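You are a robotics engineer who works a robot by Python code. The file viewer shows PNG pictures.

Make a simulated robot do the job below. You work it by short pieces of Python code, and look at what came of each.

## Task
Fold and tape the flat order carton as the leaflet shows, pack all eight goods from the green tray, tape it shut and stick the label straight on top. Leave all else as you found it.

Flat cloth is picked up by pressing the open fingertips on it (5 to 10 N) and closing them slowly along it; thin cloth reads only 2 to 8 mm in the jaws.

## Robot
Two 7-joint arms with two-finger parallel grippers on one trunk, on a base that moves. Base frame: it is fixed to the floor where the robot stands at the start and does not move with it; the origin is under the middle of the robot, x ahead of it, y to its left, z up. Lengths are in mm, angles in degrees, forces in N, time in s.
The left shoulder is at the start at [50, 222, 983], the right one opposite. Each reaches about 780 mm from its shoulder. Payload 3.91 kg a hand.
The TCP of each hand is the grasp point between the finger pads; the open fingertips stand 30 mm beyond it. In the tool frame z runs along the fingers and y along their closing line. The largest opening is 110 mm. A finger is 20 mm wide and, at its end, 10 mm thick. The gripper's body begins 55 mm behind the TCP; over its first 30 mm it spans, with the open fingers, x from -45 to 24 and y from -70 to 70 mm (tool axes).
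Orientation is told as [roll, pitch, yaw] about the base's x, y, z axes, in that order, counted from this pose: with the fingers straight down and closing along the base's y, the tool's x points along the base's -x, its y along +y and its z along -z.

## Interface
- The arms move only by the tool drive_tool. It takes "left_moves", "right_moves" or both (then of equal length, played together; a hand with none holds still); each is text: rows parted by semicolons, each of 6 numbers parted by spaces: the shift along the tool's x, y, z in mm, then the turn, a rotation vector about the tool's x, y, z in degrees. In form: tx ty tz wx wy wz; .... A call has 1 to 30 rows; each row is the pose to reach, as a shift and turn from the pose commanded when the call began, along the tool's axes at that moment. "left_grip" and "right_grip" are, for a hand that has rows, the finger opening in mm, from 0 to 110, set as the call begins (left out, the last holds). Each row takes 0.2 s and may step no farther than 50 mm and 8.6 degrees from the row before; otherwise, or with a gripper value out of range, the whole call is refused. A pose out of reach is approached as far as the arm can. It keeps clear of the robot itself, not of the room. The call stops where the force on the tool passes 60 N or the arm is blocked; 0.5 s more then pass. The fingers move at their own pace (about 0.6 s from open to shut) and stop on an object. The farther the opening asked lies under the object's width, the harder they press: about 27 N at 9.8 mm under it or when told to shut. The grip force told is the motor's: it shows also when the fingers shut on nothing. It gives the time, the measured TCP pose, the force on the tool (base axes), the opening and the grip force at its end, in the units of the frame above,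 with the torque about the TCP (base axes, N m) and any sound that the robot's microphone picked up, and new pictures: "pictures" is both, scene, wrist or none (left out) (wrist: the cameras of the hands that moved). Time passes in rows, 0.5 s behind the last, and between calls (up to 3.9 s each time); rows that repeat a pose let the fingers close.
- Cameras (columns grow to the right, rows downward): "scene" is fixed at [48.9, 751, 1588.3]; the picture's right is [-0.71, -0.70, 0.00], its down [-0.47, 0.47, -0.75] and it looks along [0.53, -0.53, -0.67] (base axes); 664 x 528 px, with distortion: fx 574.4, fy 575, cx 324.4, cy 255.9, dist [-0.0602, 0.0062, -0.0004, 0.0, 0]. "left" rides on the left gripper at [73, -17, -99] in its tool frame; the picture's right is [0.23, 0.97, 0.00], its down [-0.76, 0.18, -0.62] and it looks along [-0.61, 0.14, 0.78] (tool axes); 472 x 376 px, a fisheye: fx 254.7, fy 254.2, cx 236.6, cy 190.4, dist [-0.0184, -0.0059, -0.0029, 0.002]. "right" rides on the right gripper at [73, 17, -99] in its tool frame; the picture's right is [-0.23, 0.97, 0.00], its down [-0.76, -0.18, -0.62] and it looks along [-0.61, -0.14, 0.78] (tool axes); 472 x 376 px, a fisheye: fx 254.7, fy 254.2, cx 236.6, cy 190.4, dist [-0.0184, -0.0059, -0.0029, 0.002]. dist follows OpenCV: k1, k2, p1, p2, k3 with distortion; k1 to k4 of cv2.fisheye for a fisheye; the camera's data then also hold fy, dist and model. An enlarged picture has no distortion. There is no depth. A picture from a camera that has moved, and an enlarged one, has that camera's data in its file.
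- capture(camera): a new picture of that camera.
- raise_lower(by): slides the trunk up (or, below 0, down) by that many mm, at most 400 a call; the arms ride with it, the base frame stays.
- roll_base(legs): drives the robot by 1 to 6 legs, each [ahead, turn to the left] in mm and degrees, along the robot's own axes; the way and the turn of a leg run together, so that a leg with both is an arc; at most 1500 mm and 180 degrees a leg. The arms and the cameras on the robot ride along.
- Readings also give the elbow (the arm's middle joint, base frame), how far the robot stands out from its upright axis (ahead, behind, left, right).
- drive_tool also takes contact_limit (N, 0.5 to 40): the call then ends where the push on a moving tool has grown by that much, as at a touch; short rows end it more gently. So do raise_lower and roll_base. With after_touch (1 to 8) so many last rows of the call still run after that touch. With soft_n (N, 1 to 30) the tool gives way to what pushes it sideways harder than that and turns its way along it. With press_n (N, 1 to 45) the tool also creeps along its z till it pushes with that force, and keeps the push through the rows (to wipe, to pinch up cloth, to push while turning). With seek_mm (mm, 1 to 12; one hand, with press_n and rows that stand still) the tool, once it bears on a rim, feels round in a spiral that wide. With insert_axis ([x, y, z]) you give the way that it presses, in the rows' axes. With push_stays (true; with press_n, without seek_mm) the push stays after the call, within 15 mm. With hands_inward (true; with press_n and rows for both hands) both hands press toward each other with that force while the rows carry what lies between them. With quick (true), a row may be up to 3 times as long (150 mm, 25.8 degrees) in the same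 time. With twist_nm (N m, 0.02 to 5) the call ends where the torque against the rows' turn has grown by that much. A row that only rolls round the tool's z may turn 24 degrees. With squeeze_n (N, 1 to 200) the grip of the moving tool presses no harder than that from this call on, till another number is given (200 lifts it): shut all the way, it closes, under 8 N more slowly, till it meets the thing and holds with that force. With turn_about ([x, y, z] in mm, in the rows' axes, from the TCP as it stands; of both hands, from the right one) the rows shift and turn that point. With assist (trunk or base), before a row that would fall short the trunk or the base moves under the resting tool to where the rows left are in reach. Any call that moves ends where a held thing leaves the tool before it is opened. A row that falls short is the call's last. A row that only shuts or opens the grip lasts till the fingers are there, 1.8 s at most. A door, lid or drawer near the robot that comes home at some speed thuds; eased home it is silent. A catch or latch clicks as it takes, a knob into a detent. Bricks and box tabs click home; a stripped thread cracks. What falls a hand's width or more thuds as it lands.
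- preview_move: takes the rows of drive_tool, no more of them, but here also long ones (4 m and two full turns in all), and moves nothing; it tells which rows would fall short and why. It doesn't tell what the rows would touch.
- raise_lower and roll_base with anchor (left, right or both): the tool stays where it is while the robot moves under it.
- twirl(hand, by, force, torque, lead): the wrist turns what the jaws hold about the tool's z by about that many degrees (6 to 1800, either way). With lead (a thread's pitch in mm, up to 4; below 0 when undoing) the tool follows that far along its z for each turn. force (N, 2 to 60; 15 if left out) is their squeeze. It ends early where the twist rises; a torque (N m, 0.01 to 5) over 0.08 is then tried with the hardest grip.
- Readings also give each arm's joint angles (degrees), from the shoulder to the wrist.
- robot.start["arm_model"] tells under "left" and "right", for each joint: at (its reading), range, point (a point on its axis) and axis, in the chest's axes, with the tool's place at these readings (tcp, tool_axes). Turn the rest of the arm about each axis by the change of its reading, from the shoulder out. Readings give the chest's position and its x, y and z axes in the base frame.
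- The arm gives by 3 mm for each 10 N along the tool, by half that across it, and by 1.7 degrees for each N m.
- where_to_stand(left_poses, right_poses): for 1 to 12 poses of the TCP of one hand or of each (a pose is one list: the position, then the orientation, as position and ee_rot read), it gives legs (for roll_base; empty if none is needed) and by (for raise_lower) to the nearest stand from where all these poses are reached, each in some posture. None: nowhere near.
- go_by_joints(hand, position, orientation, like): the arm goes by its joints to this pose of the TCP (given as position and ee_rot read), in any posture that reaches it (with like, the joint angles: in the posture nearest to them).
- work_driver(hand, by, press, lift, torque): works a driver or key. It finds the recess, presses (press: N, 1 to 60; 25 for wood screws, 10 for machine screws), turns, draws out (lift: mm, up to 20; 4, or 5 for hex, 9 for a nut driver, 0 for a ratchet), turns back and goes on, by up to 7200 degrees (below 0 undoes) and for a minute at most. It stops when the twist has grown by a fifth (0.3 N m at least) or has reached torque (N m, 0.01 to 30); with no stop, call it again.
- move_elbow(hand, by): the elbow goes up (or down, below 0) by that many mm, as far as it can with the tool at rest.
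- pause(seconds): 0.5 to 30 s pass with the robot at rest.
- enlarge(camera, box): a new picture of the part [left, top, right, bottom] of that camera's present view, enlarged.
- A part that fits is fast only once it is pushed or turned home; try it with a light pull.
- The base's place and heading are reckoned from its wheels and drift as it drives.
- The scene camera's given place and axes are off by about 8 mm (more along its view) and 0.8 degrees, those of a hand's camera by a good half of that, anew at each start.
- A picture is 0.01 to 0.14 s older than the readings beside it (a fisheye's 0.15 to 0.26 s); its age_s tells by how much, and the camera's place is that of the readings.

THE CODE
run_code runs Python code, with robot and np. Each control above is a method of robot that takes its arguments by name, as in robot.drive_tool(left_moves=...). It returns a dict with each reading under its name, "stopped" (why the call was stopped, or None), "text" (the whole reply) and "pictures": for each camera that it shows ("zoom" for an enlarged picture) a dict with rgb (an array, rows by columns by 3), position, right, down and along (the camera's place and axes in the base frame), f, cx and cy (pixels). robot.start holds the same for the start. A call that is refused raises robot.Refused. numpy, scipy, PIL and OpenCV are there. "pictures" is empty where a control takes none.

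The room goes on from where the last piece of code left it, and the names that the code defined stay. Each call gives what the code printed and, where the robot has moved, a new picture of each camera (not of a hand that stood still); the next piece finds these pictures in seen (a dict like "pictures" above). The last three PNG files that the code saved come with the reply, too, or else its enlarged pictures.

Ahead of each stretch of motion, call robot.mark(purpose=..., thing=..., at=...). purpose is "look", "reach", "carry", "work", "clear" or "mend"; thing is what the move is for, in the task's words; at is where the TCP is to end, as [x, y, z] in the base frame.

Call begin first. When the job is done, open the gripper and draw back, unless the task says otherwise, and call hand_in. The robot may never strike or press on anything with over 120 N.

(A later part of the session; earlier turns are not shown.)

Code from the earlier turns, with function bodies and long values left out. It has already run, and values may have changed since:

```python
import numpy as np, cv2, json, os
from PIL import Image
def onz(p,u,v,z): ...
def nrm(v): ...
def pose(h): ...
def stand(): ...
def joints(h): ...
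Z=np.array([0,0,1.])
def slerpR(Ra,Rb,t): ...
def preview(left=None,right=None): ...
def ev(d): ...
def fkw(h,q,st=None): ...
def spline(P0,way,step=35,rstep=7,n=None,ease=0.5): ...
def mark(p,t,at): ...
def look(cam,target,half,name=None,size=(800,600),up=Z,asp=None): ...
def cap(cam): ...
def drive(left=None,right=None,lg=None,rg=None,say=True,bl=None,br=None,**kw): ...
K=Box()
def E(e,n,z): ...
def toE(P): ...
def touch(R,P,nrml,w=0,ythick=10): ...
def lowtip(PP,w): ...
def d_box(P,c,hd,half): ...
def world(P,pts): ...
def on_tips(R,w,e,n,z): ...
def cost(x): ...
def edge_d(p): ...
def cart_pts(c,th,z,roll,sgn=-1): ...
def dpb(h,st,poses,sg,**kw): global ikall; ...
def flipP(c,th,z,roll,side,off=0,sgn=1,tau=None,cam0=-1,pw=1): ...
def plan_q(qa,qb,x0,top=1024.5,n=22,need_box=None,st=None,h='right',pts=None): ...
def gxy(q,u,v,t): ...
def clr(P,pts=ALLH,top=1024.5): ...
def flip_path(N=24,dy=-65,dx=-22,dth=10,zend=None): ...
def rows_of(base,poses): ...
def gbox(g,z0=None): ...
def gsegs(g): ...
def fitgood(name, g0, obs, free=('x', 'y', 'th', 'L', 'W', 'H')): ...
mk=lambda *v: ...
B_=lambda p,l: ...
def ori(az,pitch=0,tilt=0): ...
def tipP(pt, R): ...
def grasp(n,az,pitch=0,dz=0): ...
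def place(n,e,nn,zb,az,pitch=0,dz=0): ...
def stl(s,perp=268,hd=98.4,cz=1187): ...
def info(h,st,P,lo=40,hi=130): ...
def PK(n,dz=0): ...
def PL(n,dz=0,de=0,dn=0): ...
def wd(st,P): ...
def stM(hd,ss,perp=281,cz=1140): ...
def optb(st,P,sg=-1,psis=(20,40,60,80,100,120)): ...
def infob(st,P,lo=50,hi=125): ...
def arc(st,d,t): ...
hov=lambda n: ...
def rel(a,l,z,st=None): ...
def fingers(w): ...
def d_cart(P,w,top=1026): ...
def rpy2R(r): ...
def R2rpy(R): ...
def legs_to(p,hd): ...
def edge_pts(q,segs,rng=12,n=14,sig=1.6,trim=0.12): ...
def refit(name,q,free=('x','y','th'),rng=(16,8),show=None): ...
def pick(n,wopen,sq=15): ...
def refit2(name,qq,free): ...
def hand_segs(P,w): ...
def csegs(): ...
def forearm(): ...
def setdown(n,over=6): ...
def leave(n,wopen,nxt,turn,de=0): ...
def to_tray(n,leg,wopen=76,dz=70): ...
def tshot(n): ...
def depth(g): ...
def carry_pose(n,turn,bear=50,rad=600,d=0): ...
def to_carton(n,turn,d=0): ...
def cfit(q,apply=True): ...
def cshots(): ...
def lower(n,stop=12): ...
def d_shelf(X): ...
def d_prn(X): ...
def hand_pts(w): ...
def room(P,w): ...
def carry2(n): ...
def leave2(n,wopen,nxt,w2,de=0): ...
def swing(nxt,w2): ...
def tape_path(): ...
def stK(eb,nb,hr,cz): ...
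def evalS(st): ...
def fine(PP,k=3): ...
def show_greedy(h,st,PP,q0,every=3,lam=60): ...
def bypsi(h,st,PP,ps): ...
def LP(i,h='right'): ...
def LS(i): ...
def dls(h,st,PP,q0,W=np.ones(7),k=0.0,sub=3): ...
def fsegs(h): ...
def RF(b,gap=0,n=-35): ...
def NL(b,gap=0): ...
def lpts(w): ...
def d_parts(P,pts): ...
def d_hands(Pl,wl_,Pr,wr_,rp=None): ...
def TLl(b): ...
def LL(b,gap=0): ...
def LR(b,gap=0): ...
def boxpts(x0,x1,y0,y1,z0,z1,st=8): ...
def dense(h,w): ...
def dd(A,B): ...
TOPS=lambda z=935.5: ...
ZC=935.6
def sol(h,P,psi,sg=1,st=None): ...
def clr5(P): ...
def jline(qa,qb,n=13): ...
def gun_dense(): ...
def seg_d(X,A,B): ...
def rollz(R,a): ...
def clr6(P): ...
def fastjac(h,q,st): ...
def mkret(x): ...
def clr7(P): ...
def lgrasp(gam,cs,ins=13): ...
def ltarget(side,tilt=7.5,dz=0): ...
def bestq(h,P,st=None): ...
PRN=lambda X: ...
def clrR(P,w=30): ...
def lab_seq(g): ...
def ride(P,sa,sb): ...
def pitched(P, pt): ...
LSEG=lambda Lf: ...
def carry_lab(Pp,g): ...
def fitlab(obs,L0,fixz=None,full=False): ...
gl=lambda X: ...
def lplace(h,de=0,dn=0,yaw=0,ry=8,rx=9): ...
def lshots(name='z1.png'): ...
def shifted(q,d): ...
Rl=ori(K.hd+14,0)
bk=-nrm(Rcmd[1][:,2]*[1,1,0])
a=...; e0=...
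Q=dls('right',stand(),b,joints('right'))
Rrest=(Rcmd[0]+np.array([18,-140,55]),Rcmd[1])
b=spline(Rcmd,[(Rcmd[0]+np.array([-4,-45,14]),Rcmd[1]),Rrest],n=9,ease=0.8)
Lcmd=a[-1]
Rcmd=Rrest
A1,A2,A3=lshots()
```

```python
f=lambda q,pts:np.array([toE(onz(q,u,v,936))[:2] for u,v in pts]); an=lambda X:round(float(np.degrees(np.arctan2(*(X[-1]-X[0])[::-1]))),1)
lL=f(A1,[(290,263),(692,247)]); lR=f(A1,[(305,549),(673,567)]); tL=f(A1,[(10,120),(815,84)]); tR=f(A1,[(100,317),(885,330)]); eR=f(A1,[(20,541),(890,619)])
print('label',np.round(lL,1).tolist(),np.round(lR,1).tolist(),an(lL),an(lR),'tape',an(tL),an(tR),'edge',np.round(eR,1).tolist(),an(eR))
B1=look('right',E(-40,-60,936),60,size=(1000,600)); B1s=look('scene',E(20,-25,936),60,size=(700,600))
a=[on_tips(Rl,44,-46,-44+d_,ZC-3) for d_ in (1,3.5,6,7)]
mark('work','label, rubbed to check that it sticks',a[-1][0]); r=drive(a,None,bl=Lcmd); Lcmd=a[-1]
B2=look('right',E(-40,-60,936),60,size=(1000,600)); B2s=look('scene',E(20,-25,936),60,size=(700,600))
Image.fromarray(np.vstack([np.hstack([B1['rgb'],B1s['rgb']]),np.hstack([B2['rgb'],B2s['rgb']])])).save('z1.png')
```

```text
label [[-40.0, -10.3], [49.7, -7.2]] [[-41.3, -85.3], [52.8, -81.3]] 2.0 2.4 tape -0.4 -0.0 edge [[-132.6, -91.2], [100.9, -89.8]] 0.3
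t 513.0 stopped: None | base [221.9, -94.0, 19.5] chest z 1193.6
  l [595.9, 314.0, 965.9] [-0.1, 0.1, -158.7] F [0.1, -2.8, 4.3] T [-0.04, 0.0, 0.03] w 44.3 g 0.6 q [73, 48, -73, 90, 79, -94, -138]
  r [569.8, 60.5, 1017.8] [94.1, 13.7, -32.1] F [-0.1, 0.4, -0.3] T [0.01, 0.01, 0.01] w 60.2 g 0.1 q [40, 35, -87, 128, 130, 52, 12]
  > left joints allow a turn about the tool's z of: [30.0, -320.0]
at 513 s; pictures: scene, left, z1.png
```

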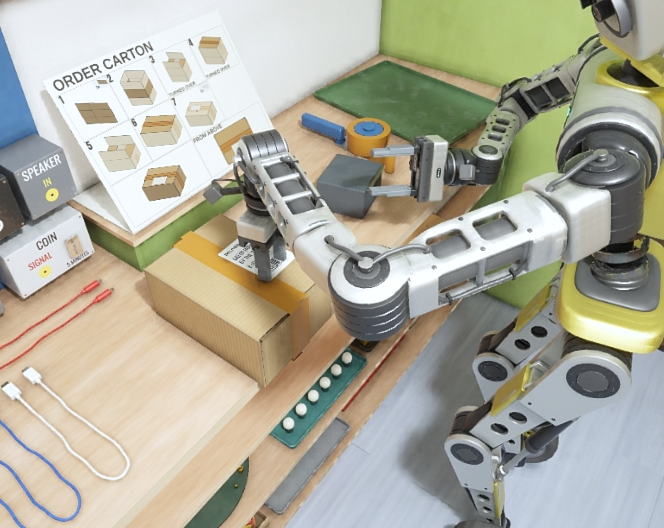

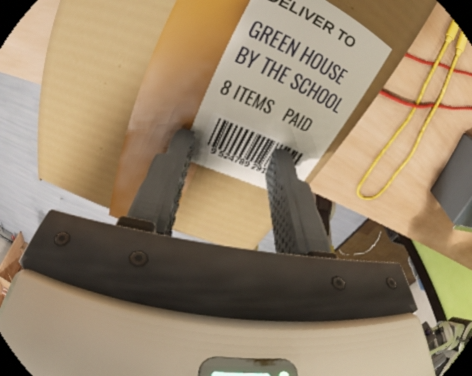

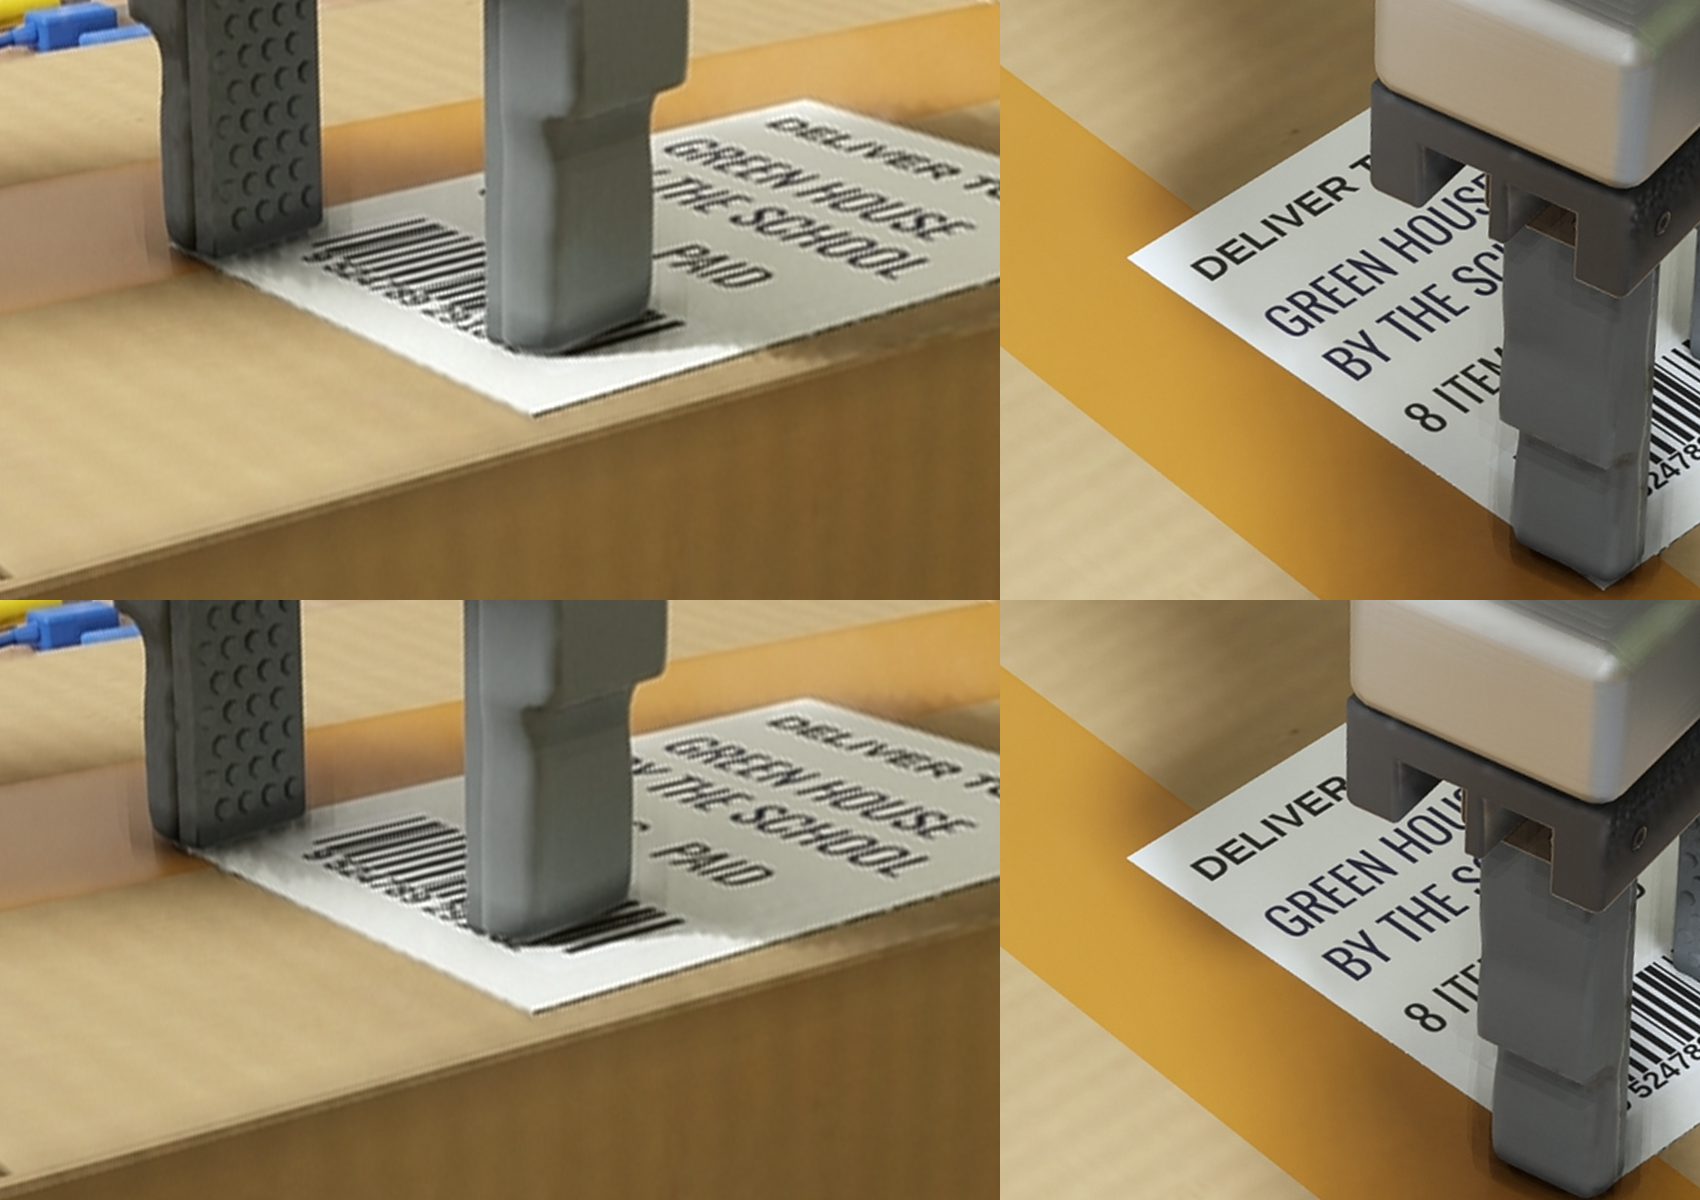

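```python
a=[on_tips(Rl,20,e,np.interp(e,[-46,-30,46],[-40,-46,-44]),ZC-3.8) for e in np.linspace(-46,42,9)[1:]]
mark('work','label, smoothed down',a[-1][0]); r=drive(a,None,lg=20,bl=Lcmd); Lcmd=a[-1]
Rp_=ori(K.hd,-38)
def Lpush(e,z=884): return touch(Rp_,E(e,0,z),-ev(K.hd),84),Rp_
wl=[(Lcmd[0]+Z*22-ev(K.hd)*6,Lcmd[1]),(E(-70,-22,1008),slerpR(Lcmd[1],Rp_,0.45)),(E(-172,0,975),slerpR(Lcmd[1],Rp_,0.95)),Lpush(-147)]
a=spline(Lcmd,wl,36,7,ease=0.6); push=[Lpush(e) for e in (-138,-130,-121,-112,-104,-100)]
print(len(a),preview(a+push,None)['text'][:200]); print([round(d_box(world(P,dense('left',84)),E(0,0,878),K.hd,np.array([135,94,58])).min()) for P in a])
RW=world(pose('right'),dense('right',60)); print('right hand',min(dd(world(P,dense('left',84)),RW) for P in a+push),np.round(dls('left',stand(),a+push,joints('left'))[::4]))
print('overhang now',round(575-E(-133.5,0,0)@ev(8.4)))
```

```text
t 515.0 stopped: None | base [221.9, -94.0, 19.5] chest z 1192.4
  l [684.2, 319.0, 965.6] [-0.1, 0.0, -158.7] F [-4.2, -1.7, 9.4] T [-0.09, 0.17, -0.04] w 20.0 g 0.0 q [78, 30, -74, 61, 76, -94, -149]
  r [570.4, 58.5, 1017.7] [94.1, 13.7, -32.1] F [0.0, 0.1, -0.3] T [0.0, 0.03, -0.02] w 60.2 g 0.1 q [40, 35, -87, 128, 130, 52, 12]
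  > left joints allow a turn about the tool's z of: [20.0, -330.0]
11 every row is in reach
[13, 24, 32, 38, 39, 34, 26, 24, 11, 12, 12]
right hand 172 [[  79.   31.  -73.   62.   76.  -95. -148.]
 [  72.   63.  -68.  111.   73.  -84. -138.]
 [  53.   94.  -76.  136.   46.  -43. -131.]
 [  50.   87.  -81.  129.   35.  -40. -125.]
 [  52.   82.  -79.  124.   39.  -42. -129.]]
overhang now 25
at 515 s; pictures: scene, left
```

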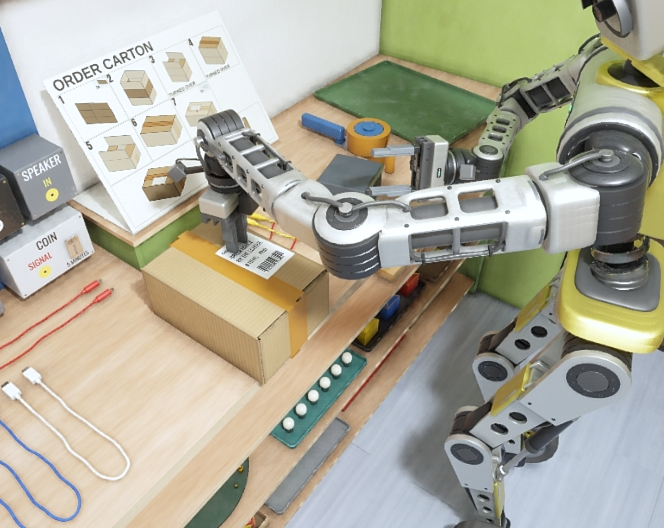

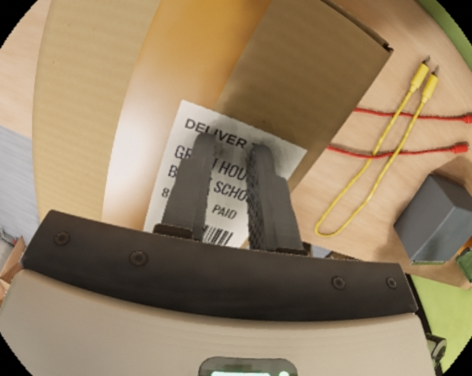

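```python
wl=[(Lcmd[0]+Z*22-ev(K.hd)*6,Lcmd[1]),(E(-70,-22,1008),slerpR(Lcmd[1],Rp_,0.45)),(E(-170,0,975),slerpR(Lcmd[1],Rp_,0.95)),Lpush(-141)]
a=spline(Lcmd,wl,34,7,ease=0.6); push=[Lpush(e) for e in (-133,-126,-118,-109,-101,-96)]
mark('reach','carton, near wall',a[-1][0]); r=drive(a,None,lg=84,bl=Lcmd,say=False); print(r['stopped'],r['left_contact_force'])
if not r['stopped'] and np.linalg.norm(r['left_contact_force'])<3:
    mark('work','carton, pushed fully onto the table',push[-1][0]); r=drive(push,None,bl=a[-1]); Lcmd=push[-1]
    Lend=(Lcmd[0]-ev(K.hd)*55+ev(K.hd+90)*175+Z*125,ori(K.hd+10,-25))
    a=spline(Lcmd,[(Lcmd[0]-ev(K.hd)*28+Z*22,Lcmd[1]),Lend],36,7,ease=0.8); print(preview(a,None)['text'][:100],np.round(dls('left',stand(),a,joints('left'))[-1]))
```

```text
None [-1.4, 0.4, 0.3]
t 519.6 stopped: None | base [221.9, -94.0, 19.5] chest z 1191.1
  l [514.6, 341.7, 907.4] [-0.3, 37.8, -172.7] F [-2.9, -0.5, -0.6] T [0.02, 0.1, 0.1] w 84.3 g 0.1 q [52, 81, -79, 124, 40, -43, -130]
  r [570.4, 58.9, 1017.5] [94.1, 13.7, -32.1] F [-0.1, -0.8, -0.4] T [-0.02, 0.01, -0.01] w 60.2 g 0.0 q [41, 35, -87, 129, 131, 53, 12]
  > left joints allow a turn about the tool's z of: [40.0, -310.0]
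every row is in reach [  61.   97.  -61.  106.   90.  -64. -172.]
at 520 s; pictures: scene, left
```

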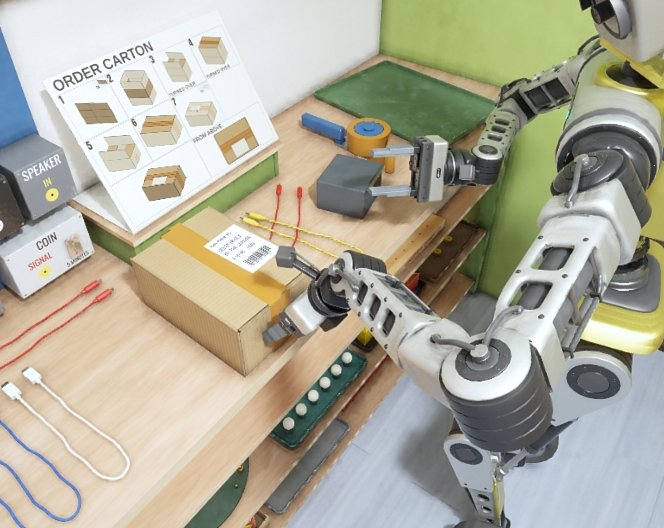

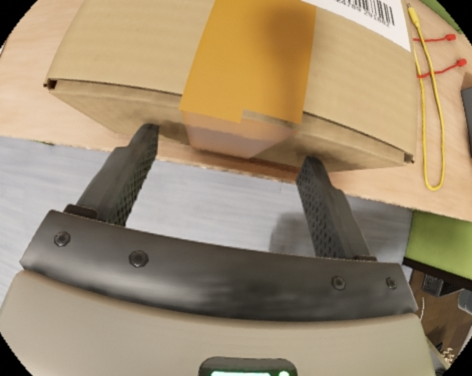

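```python
Lend=(Lcmd[0]-ev(K.hd)*70+ev(K.hd+90)*150+Z*120,ori(K.hd+25,-25))
a=spline(Lcmd,[(Lcmd[0]-ev(K.hd)*28+Z*20,Lcmd[1]),Lend],36,7,ease=0.8); pv=preview(a,None)['text']; print(pv[:80],np.round(dls('left',stand(),a,joints('left'))[-1]))
if 'every row' in pv:
    mark('clear','carton',Lend[0]); r=drive(a,None,bl=Lcmd)
K.c=E(36,0,0)
s=look('scene',E(0,0,900),185,size=(1000,850)); Image.fromarray(s['rgb']).save('z1.png')
q=look('right',E(0,0,900),170,size=(1000,700)); Image.fromarray(q['rgb']).save('z2.png')
s0=robot.start['pictures']['scene']['rgb']; s1=cap('scene')['rgb']
Image.fromarray(np.hstack([s0,s1])).resize((1992,792),Image.LANCZOS).save('z3.png')
```

```text
every row is in reach [  61.  100.  -62.  116.   80.  -65. -146.]
t 521.5 stopped: None | base [221.9, -94.0, 19.5] chest z 1192.6
  l [428.2, 481.8, 1028.9] [0.0, 24.8, -147.5] F [-0.8, 0.0, 0.4] T [0.0, 0.0, 0.05] w 84.3 g 0.1 q [63, 99, -64, 116, 80, -66, -147]
  r [570.4, 58.8, 1017.4] [94.0, 13.7, -32.1] F [-0.2, -0.4, -0.3] T [-0.03, -0.01, -0.01] w 60.2 g 0.0 q [41, 35, -87, 128, 130, 53, 12]
  > left joints allow a turn about the tool's z of: [20.0, -320.0]
at 521 s; pictures: scene, left, z1.png, z2.png, z3.png
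```

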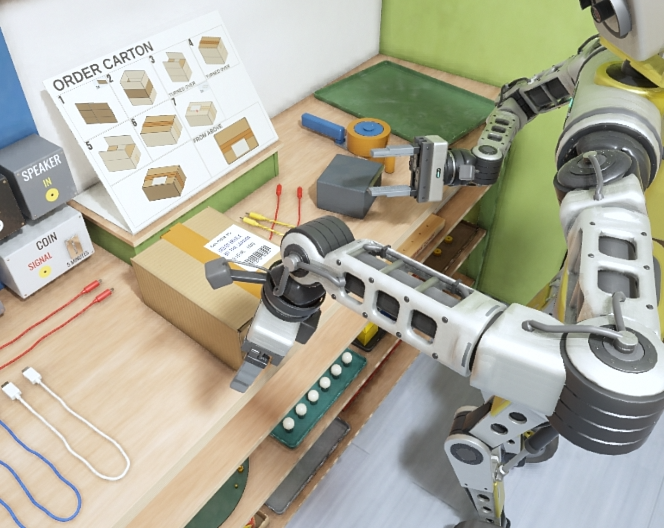

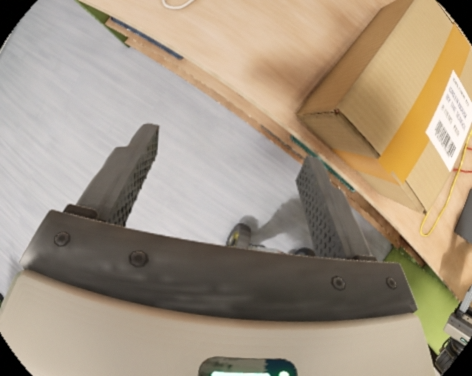

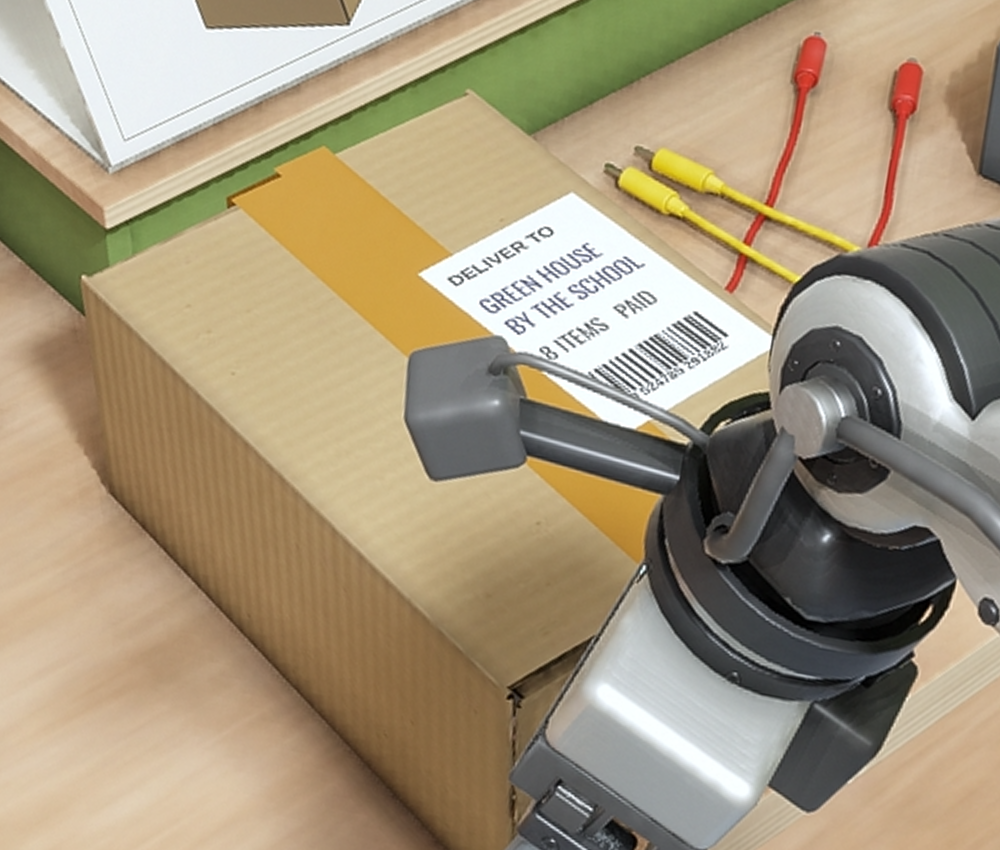

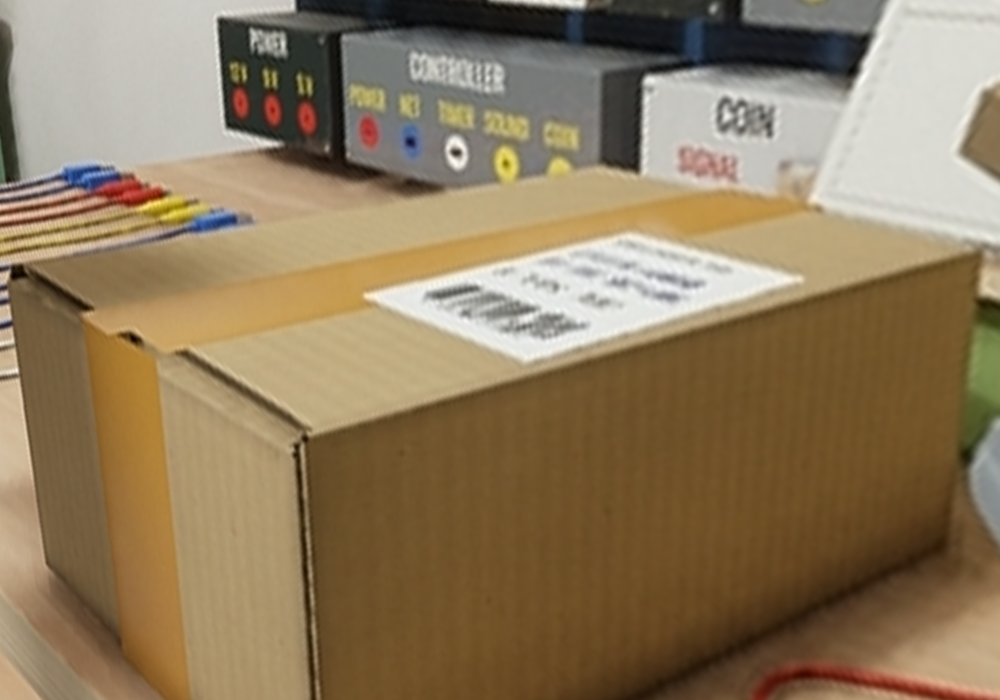

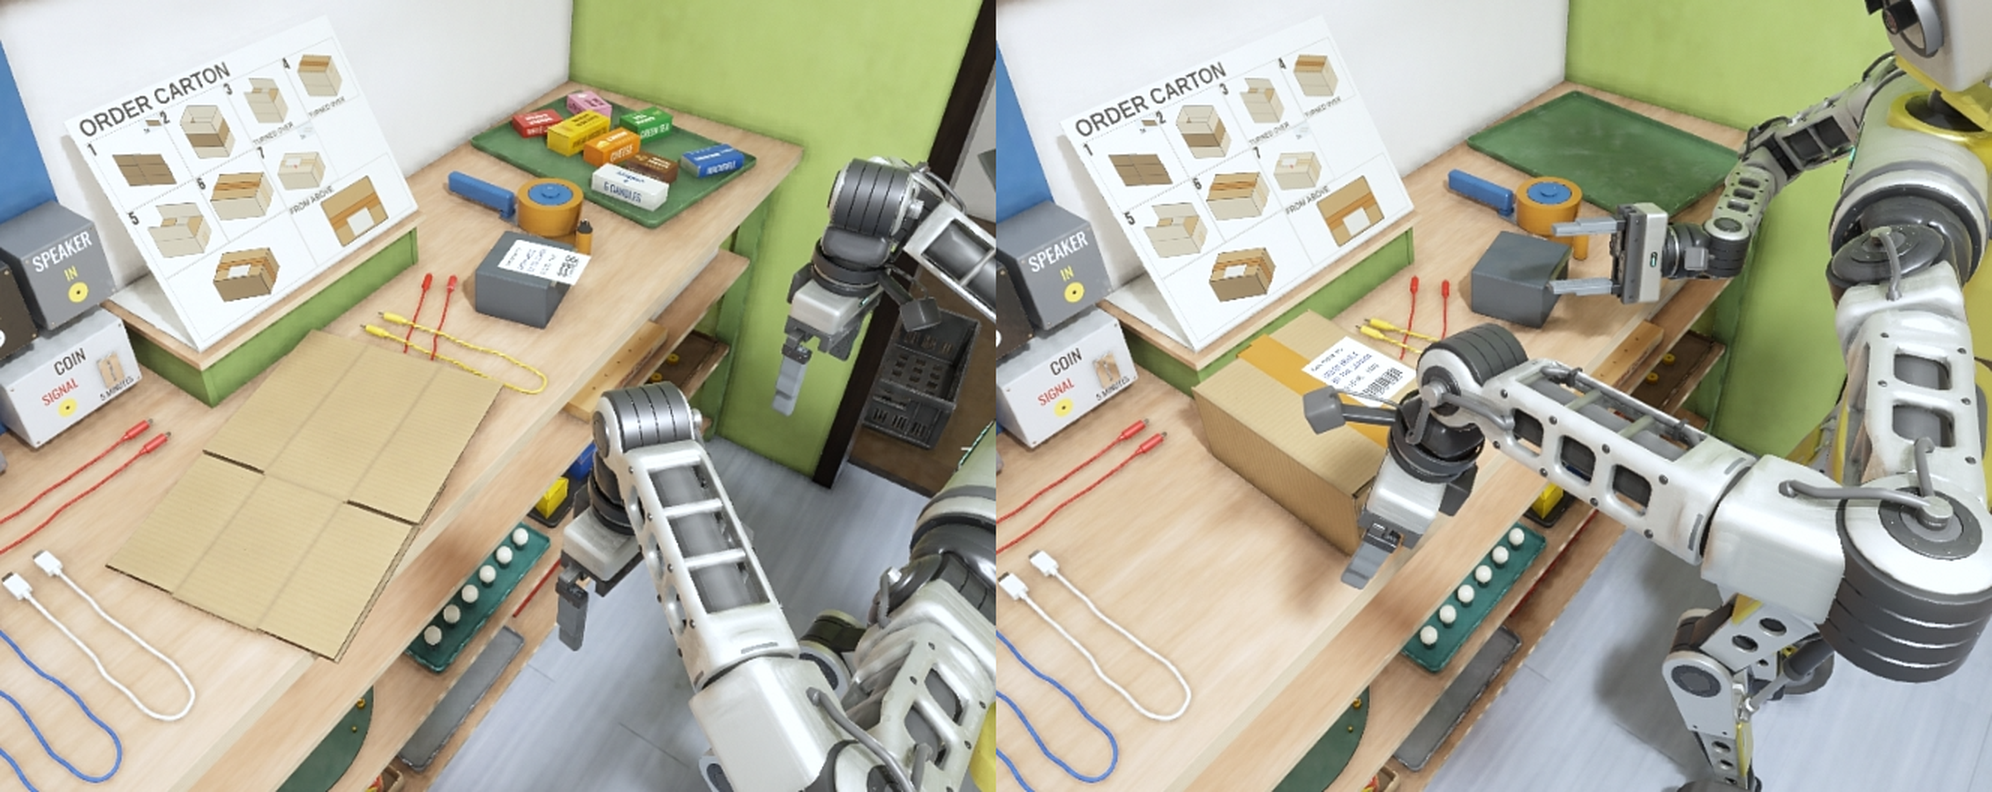

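Request:
hand_in()

```text
Handed in.
```

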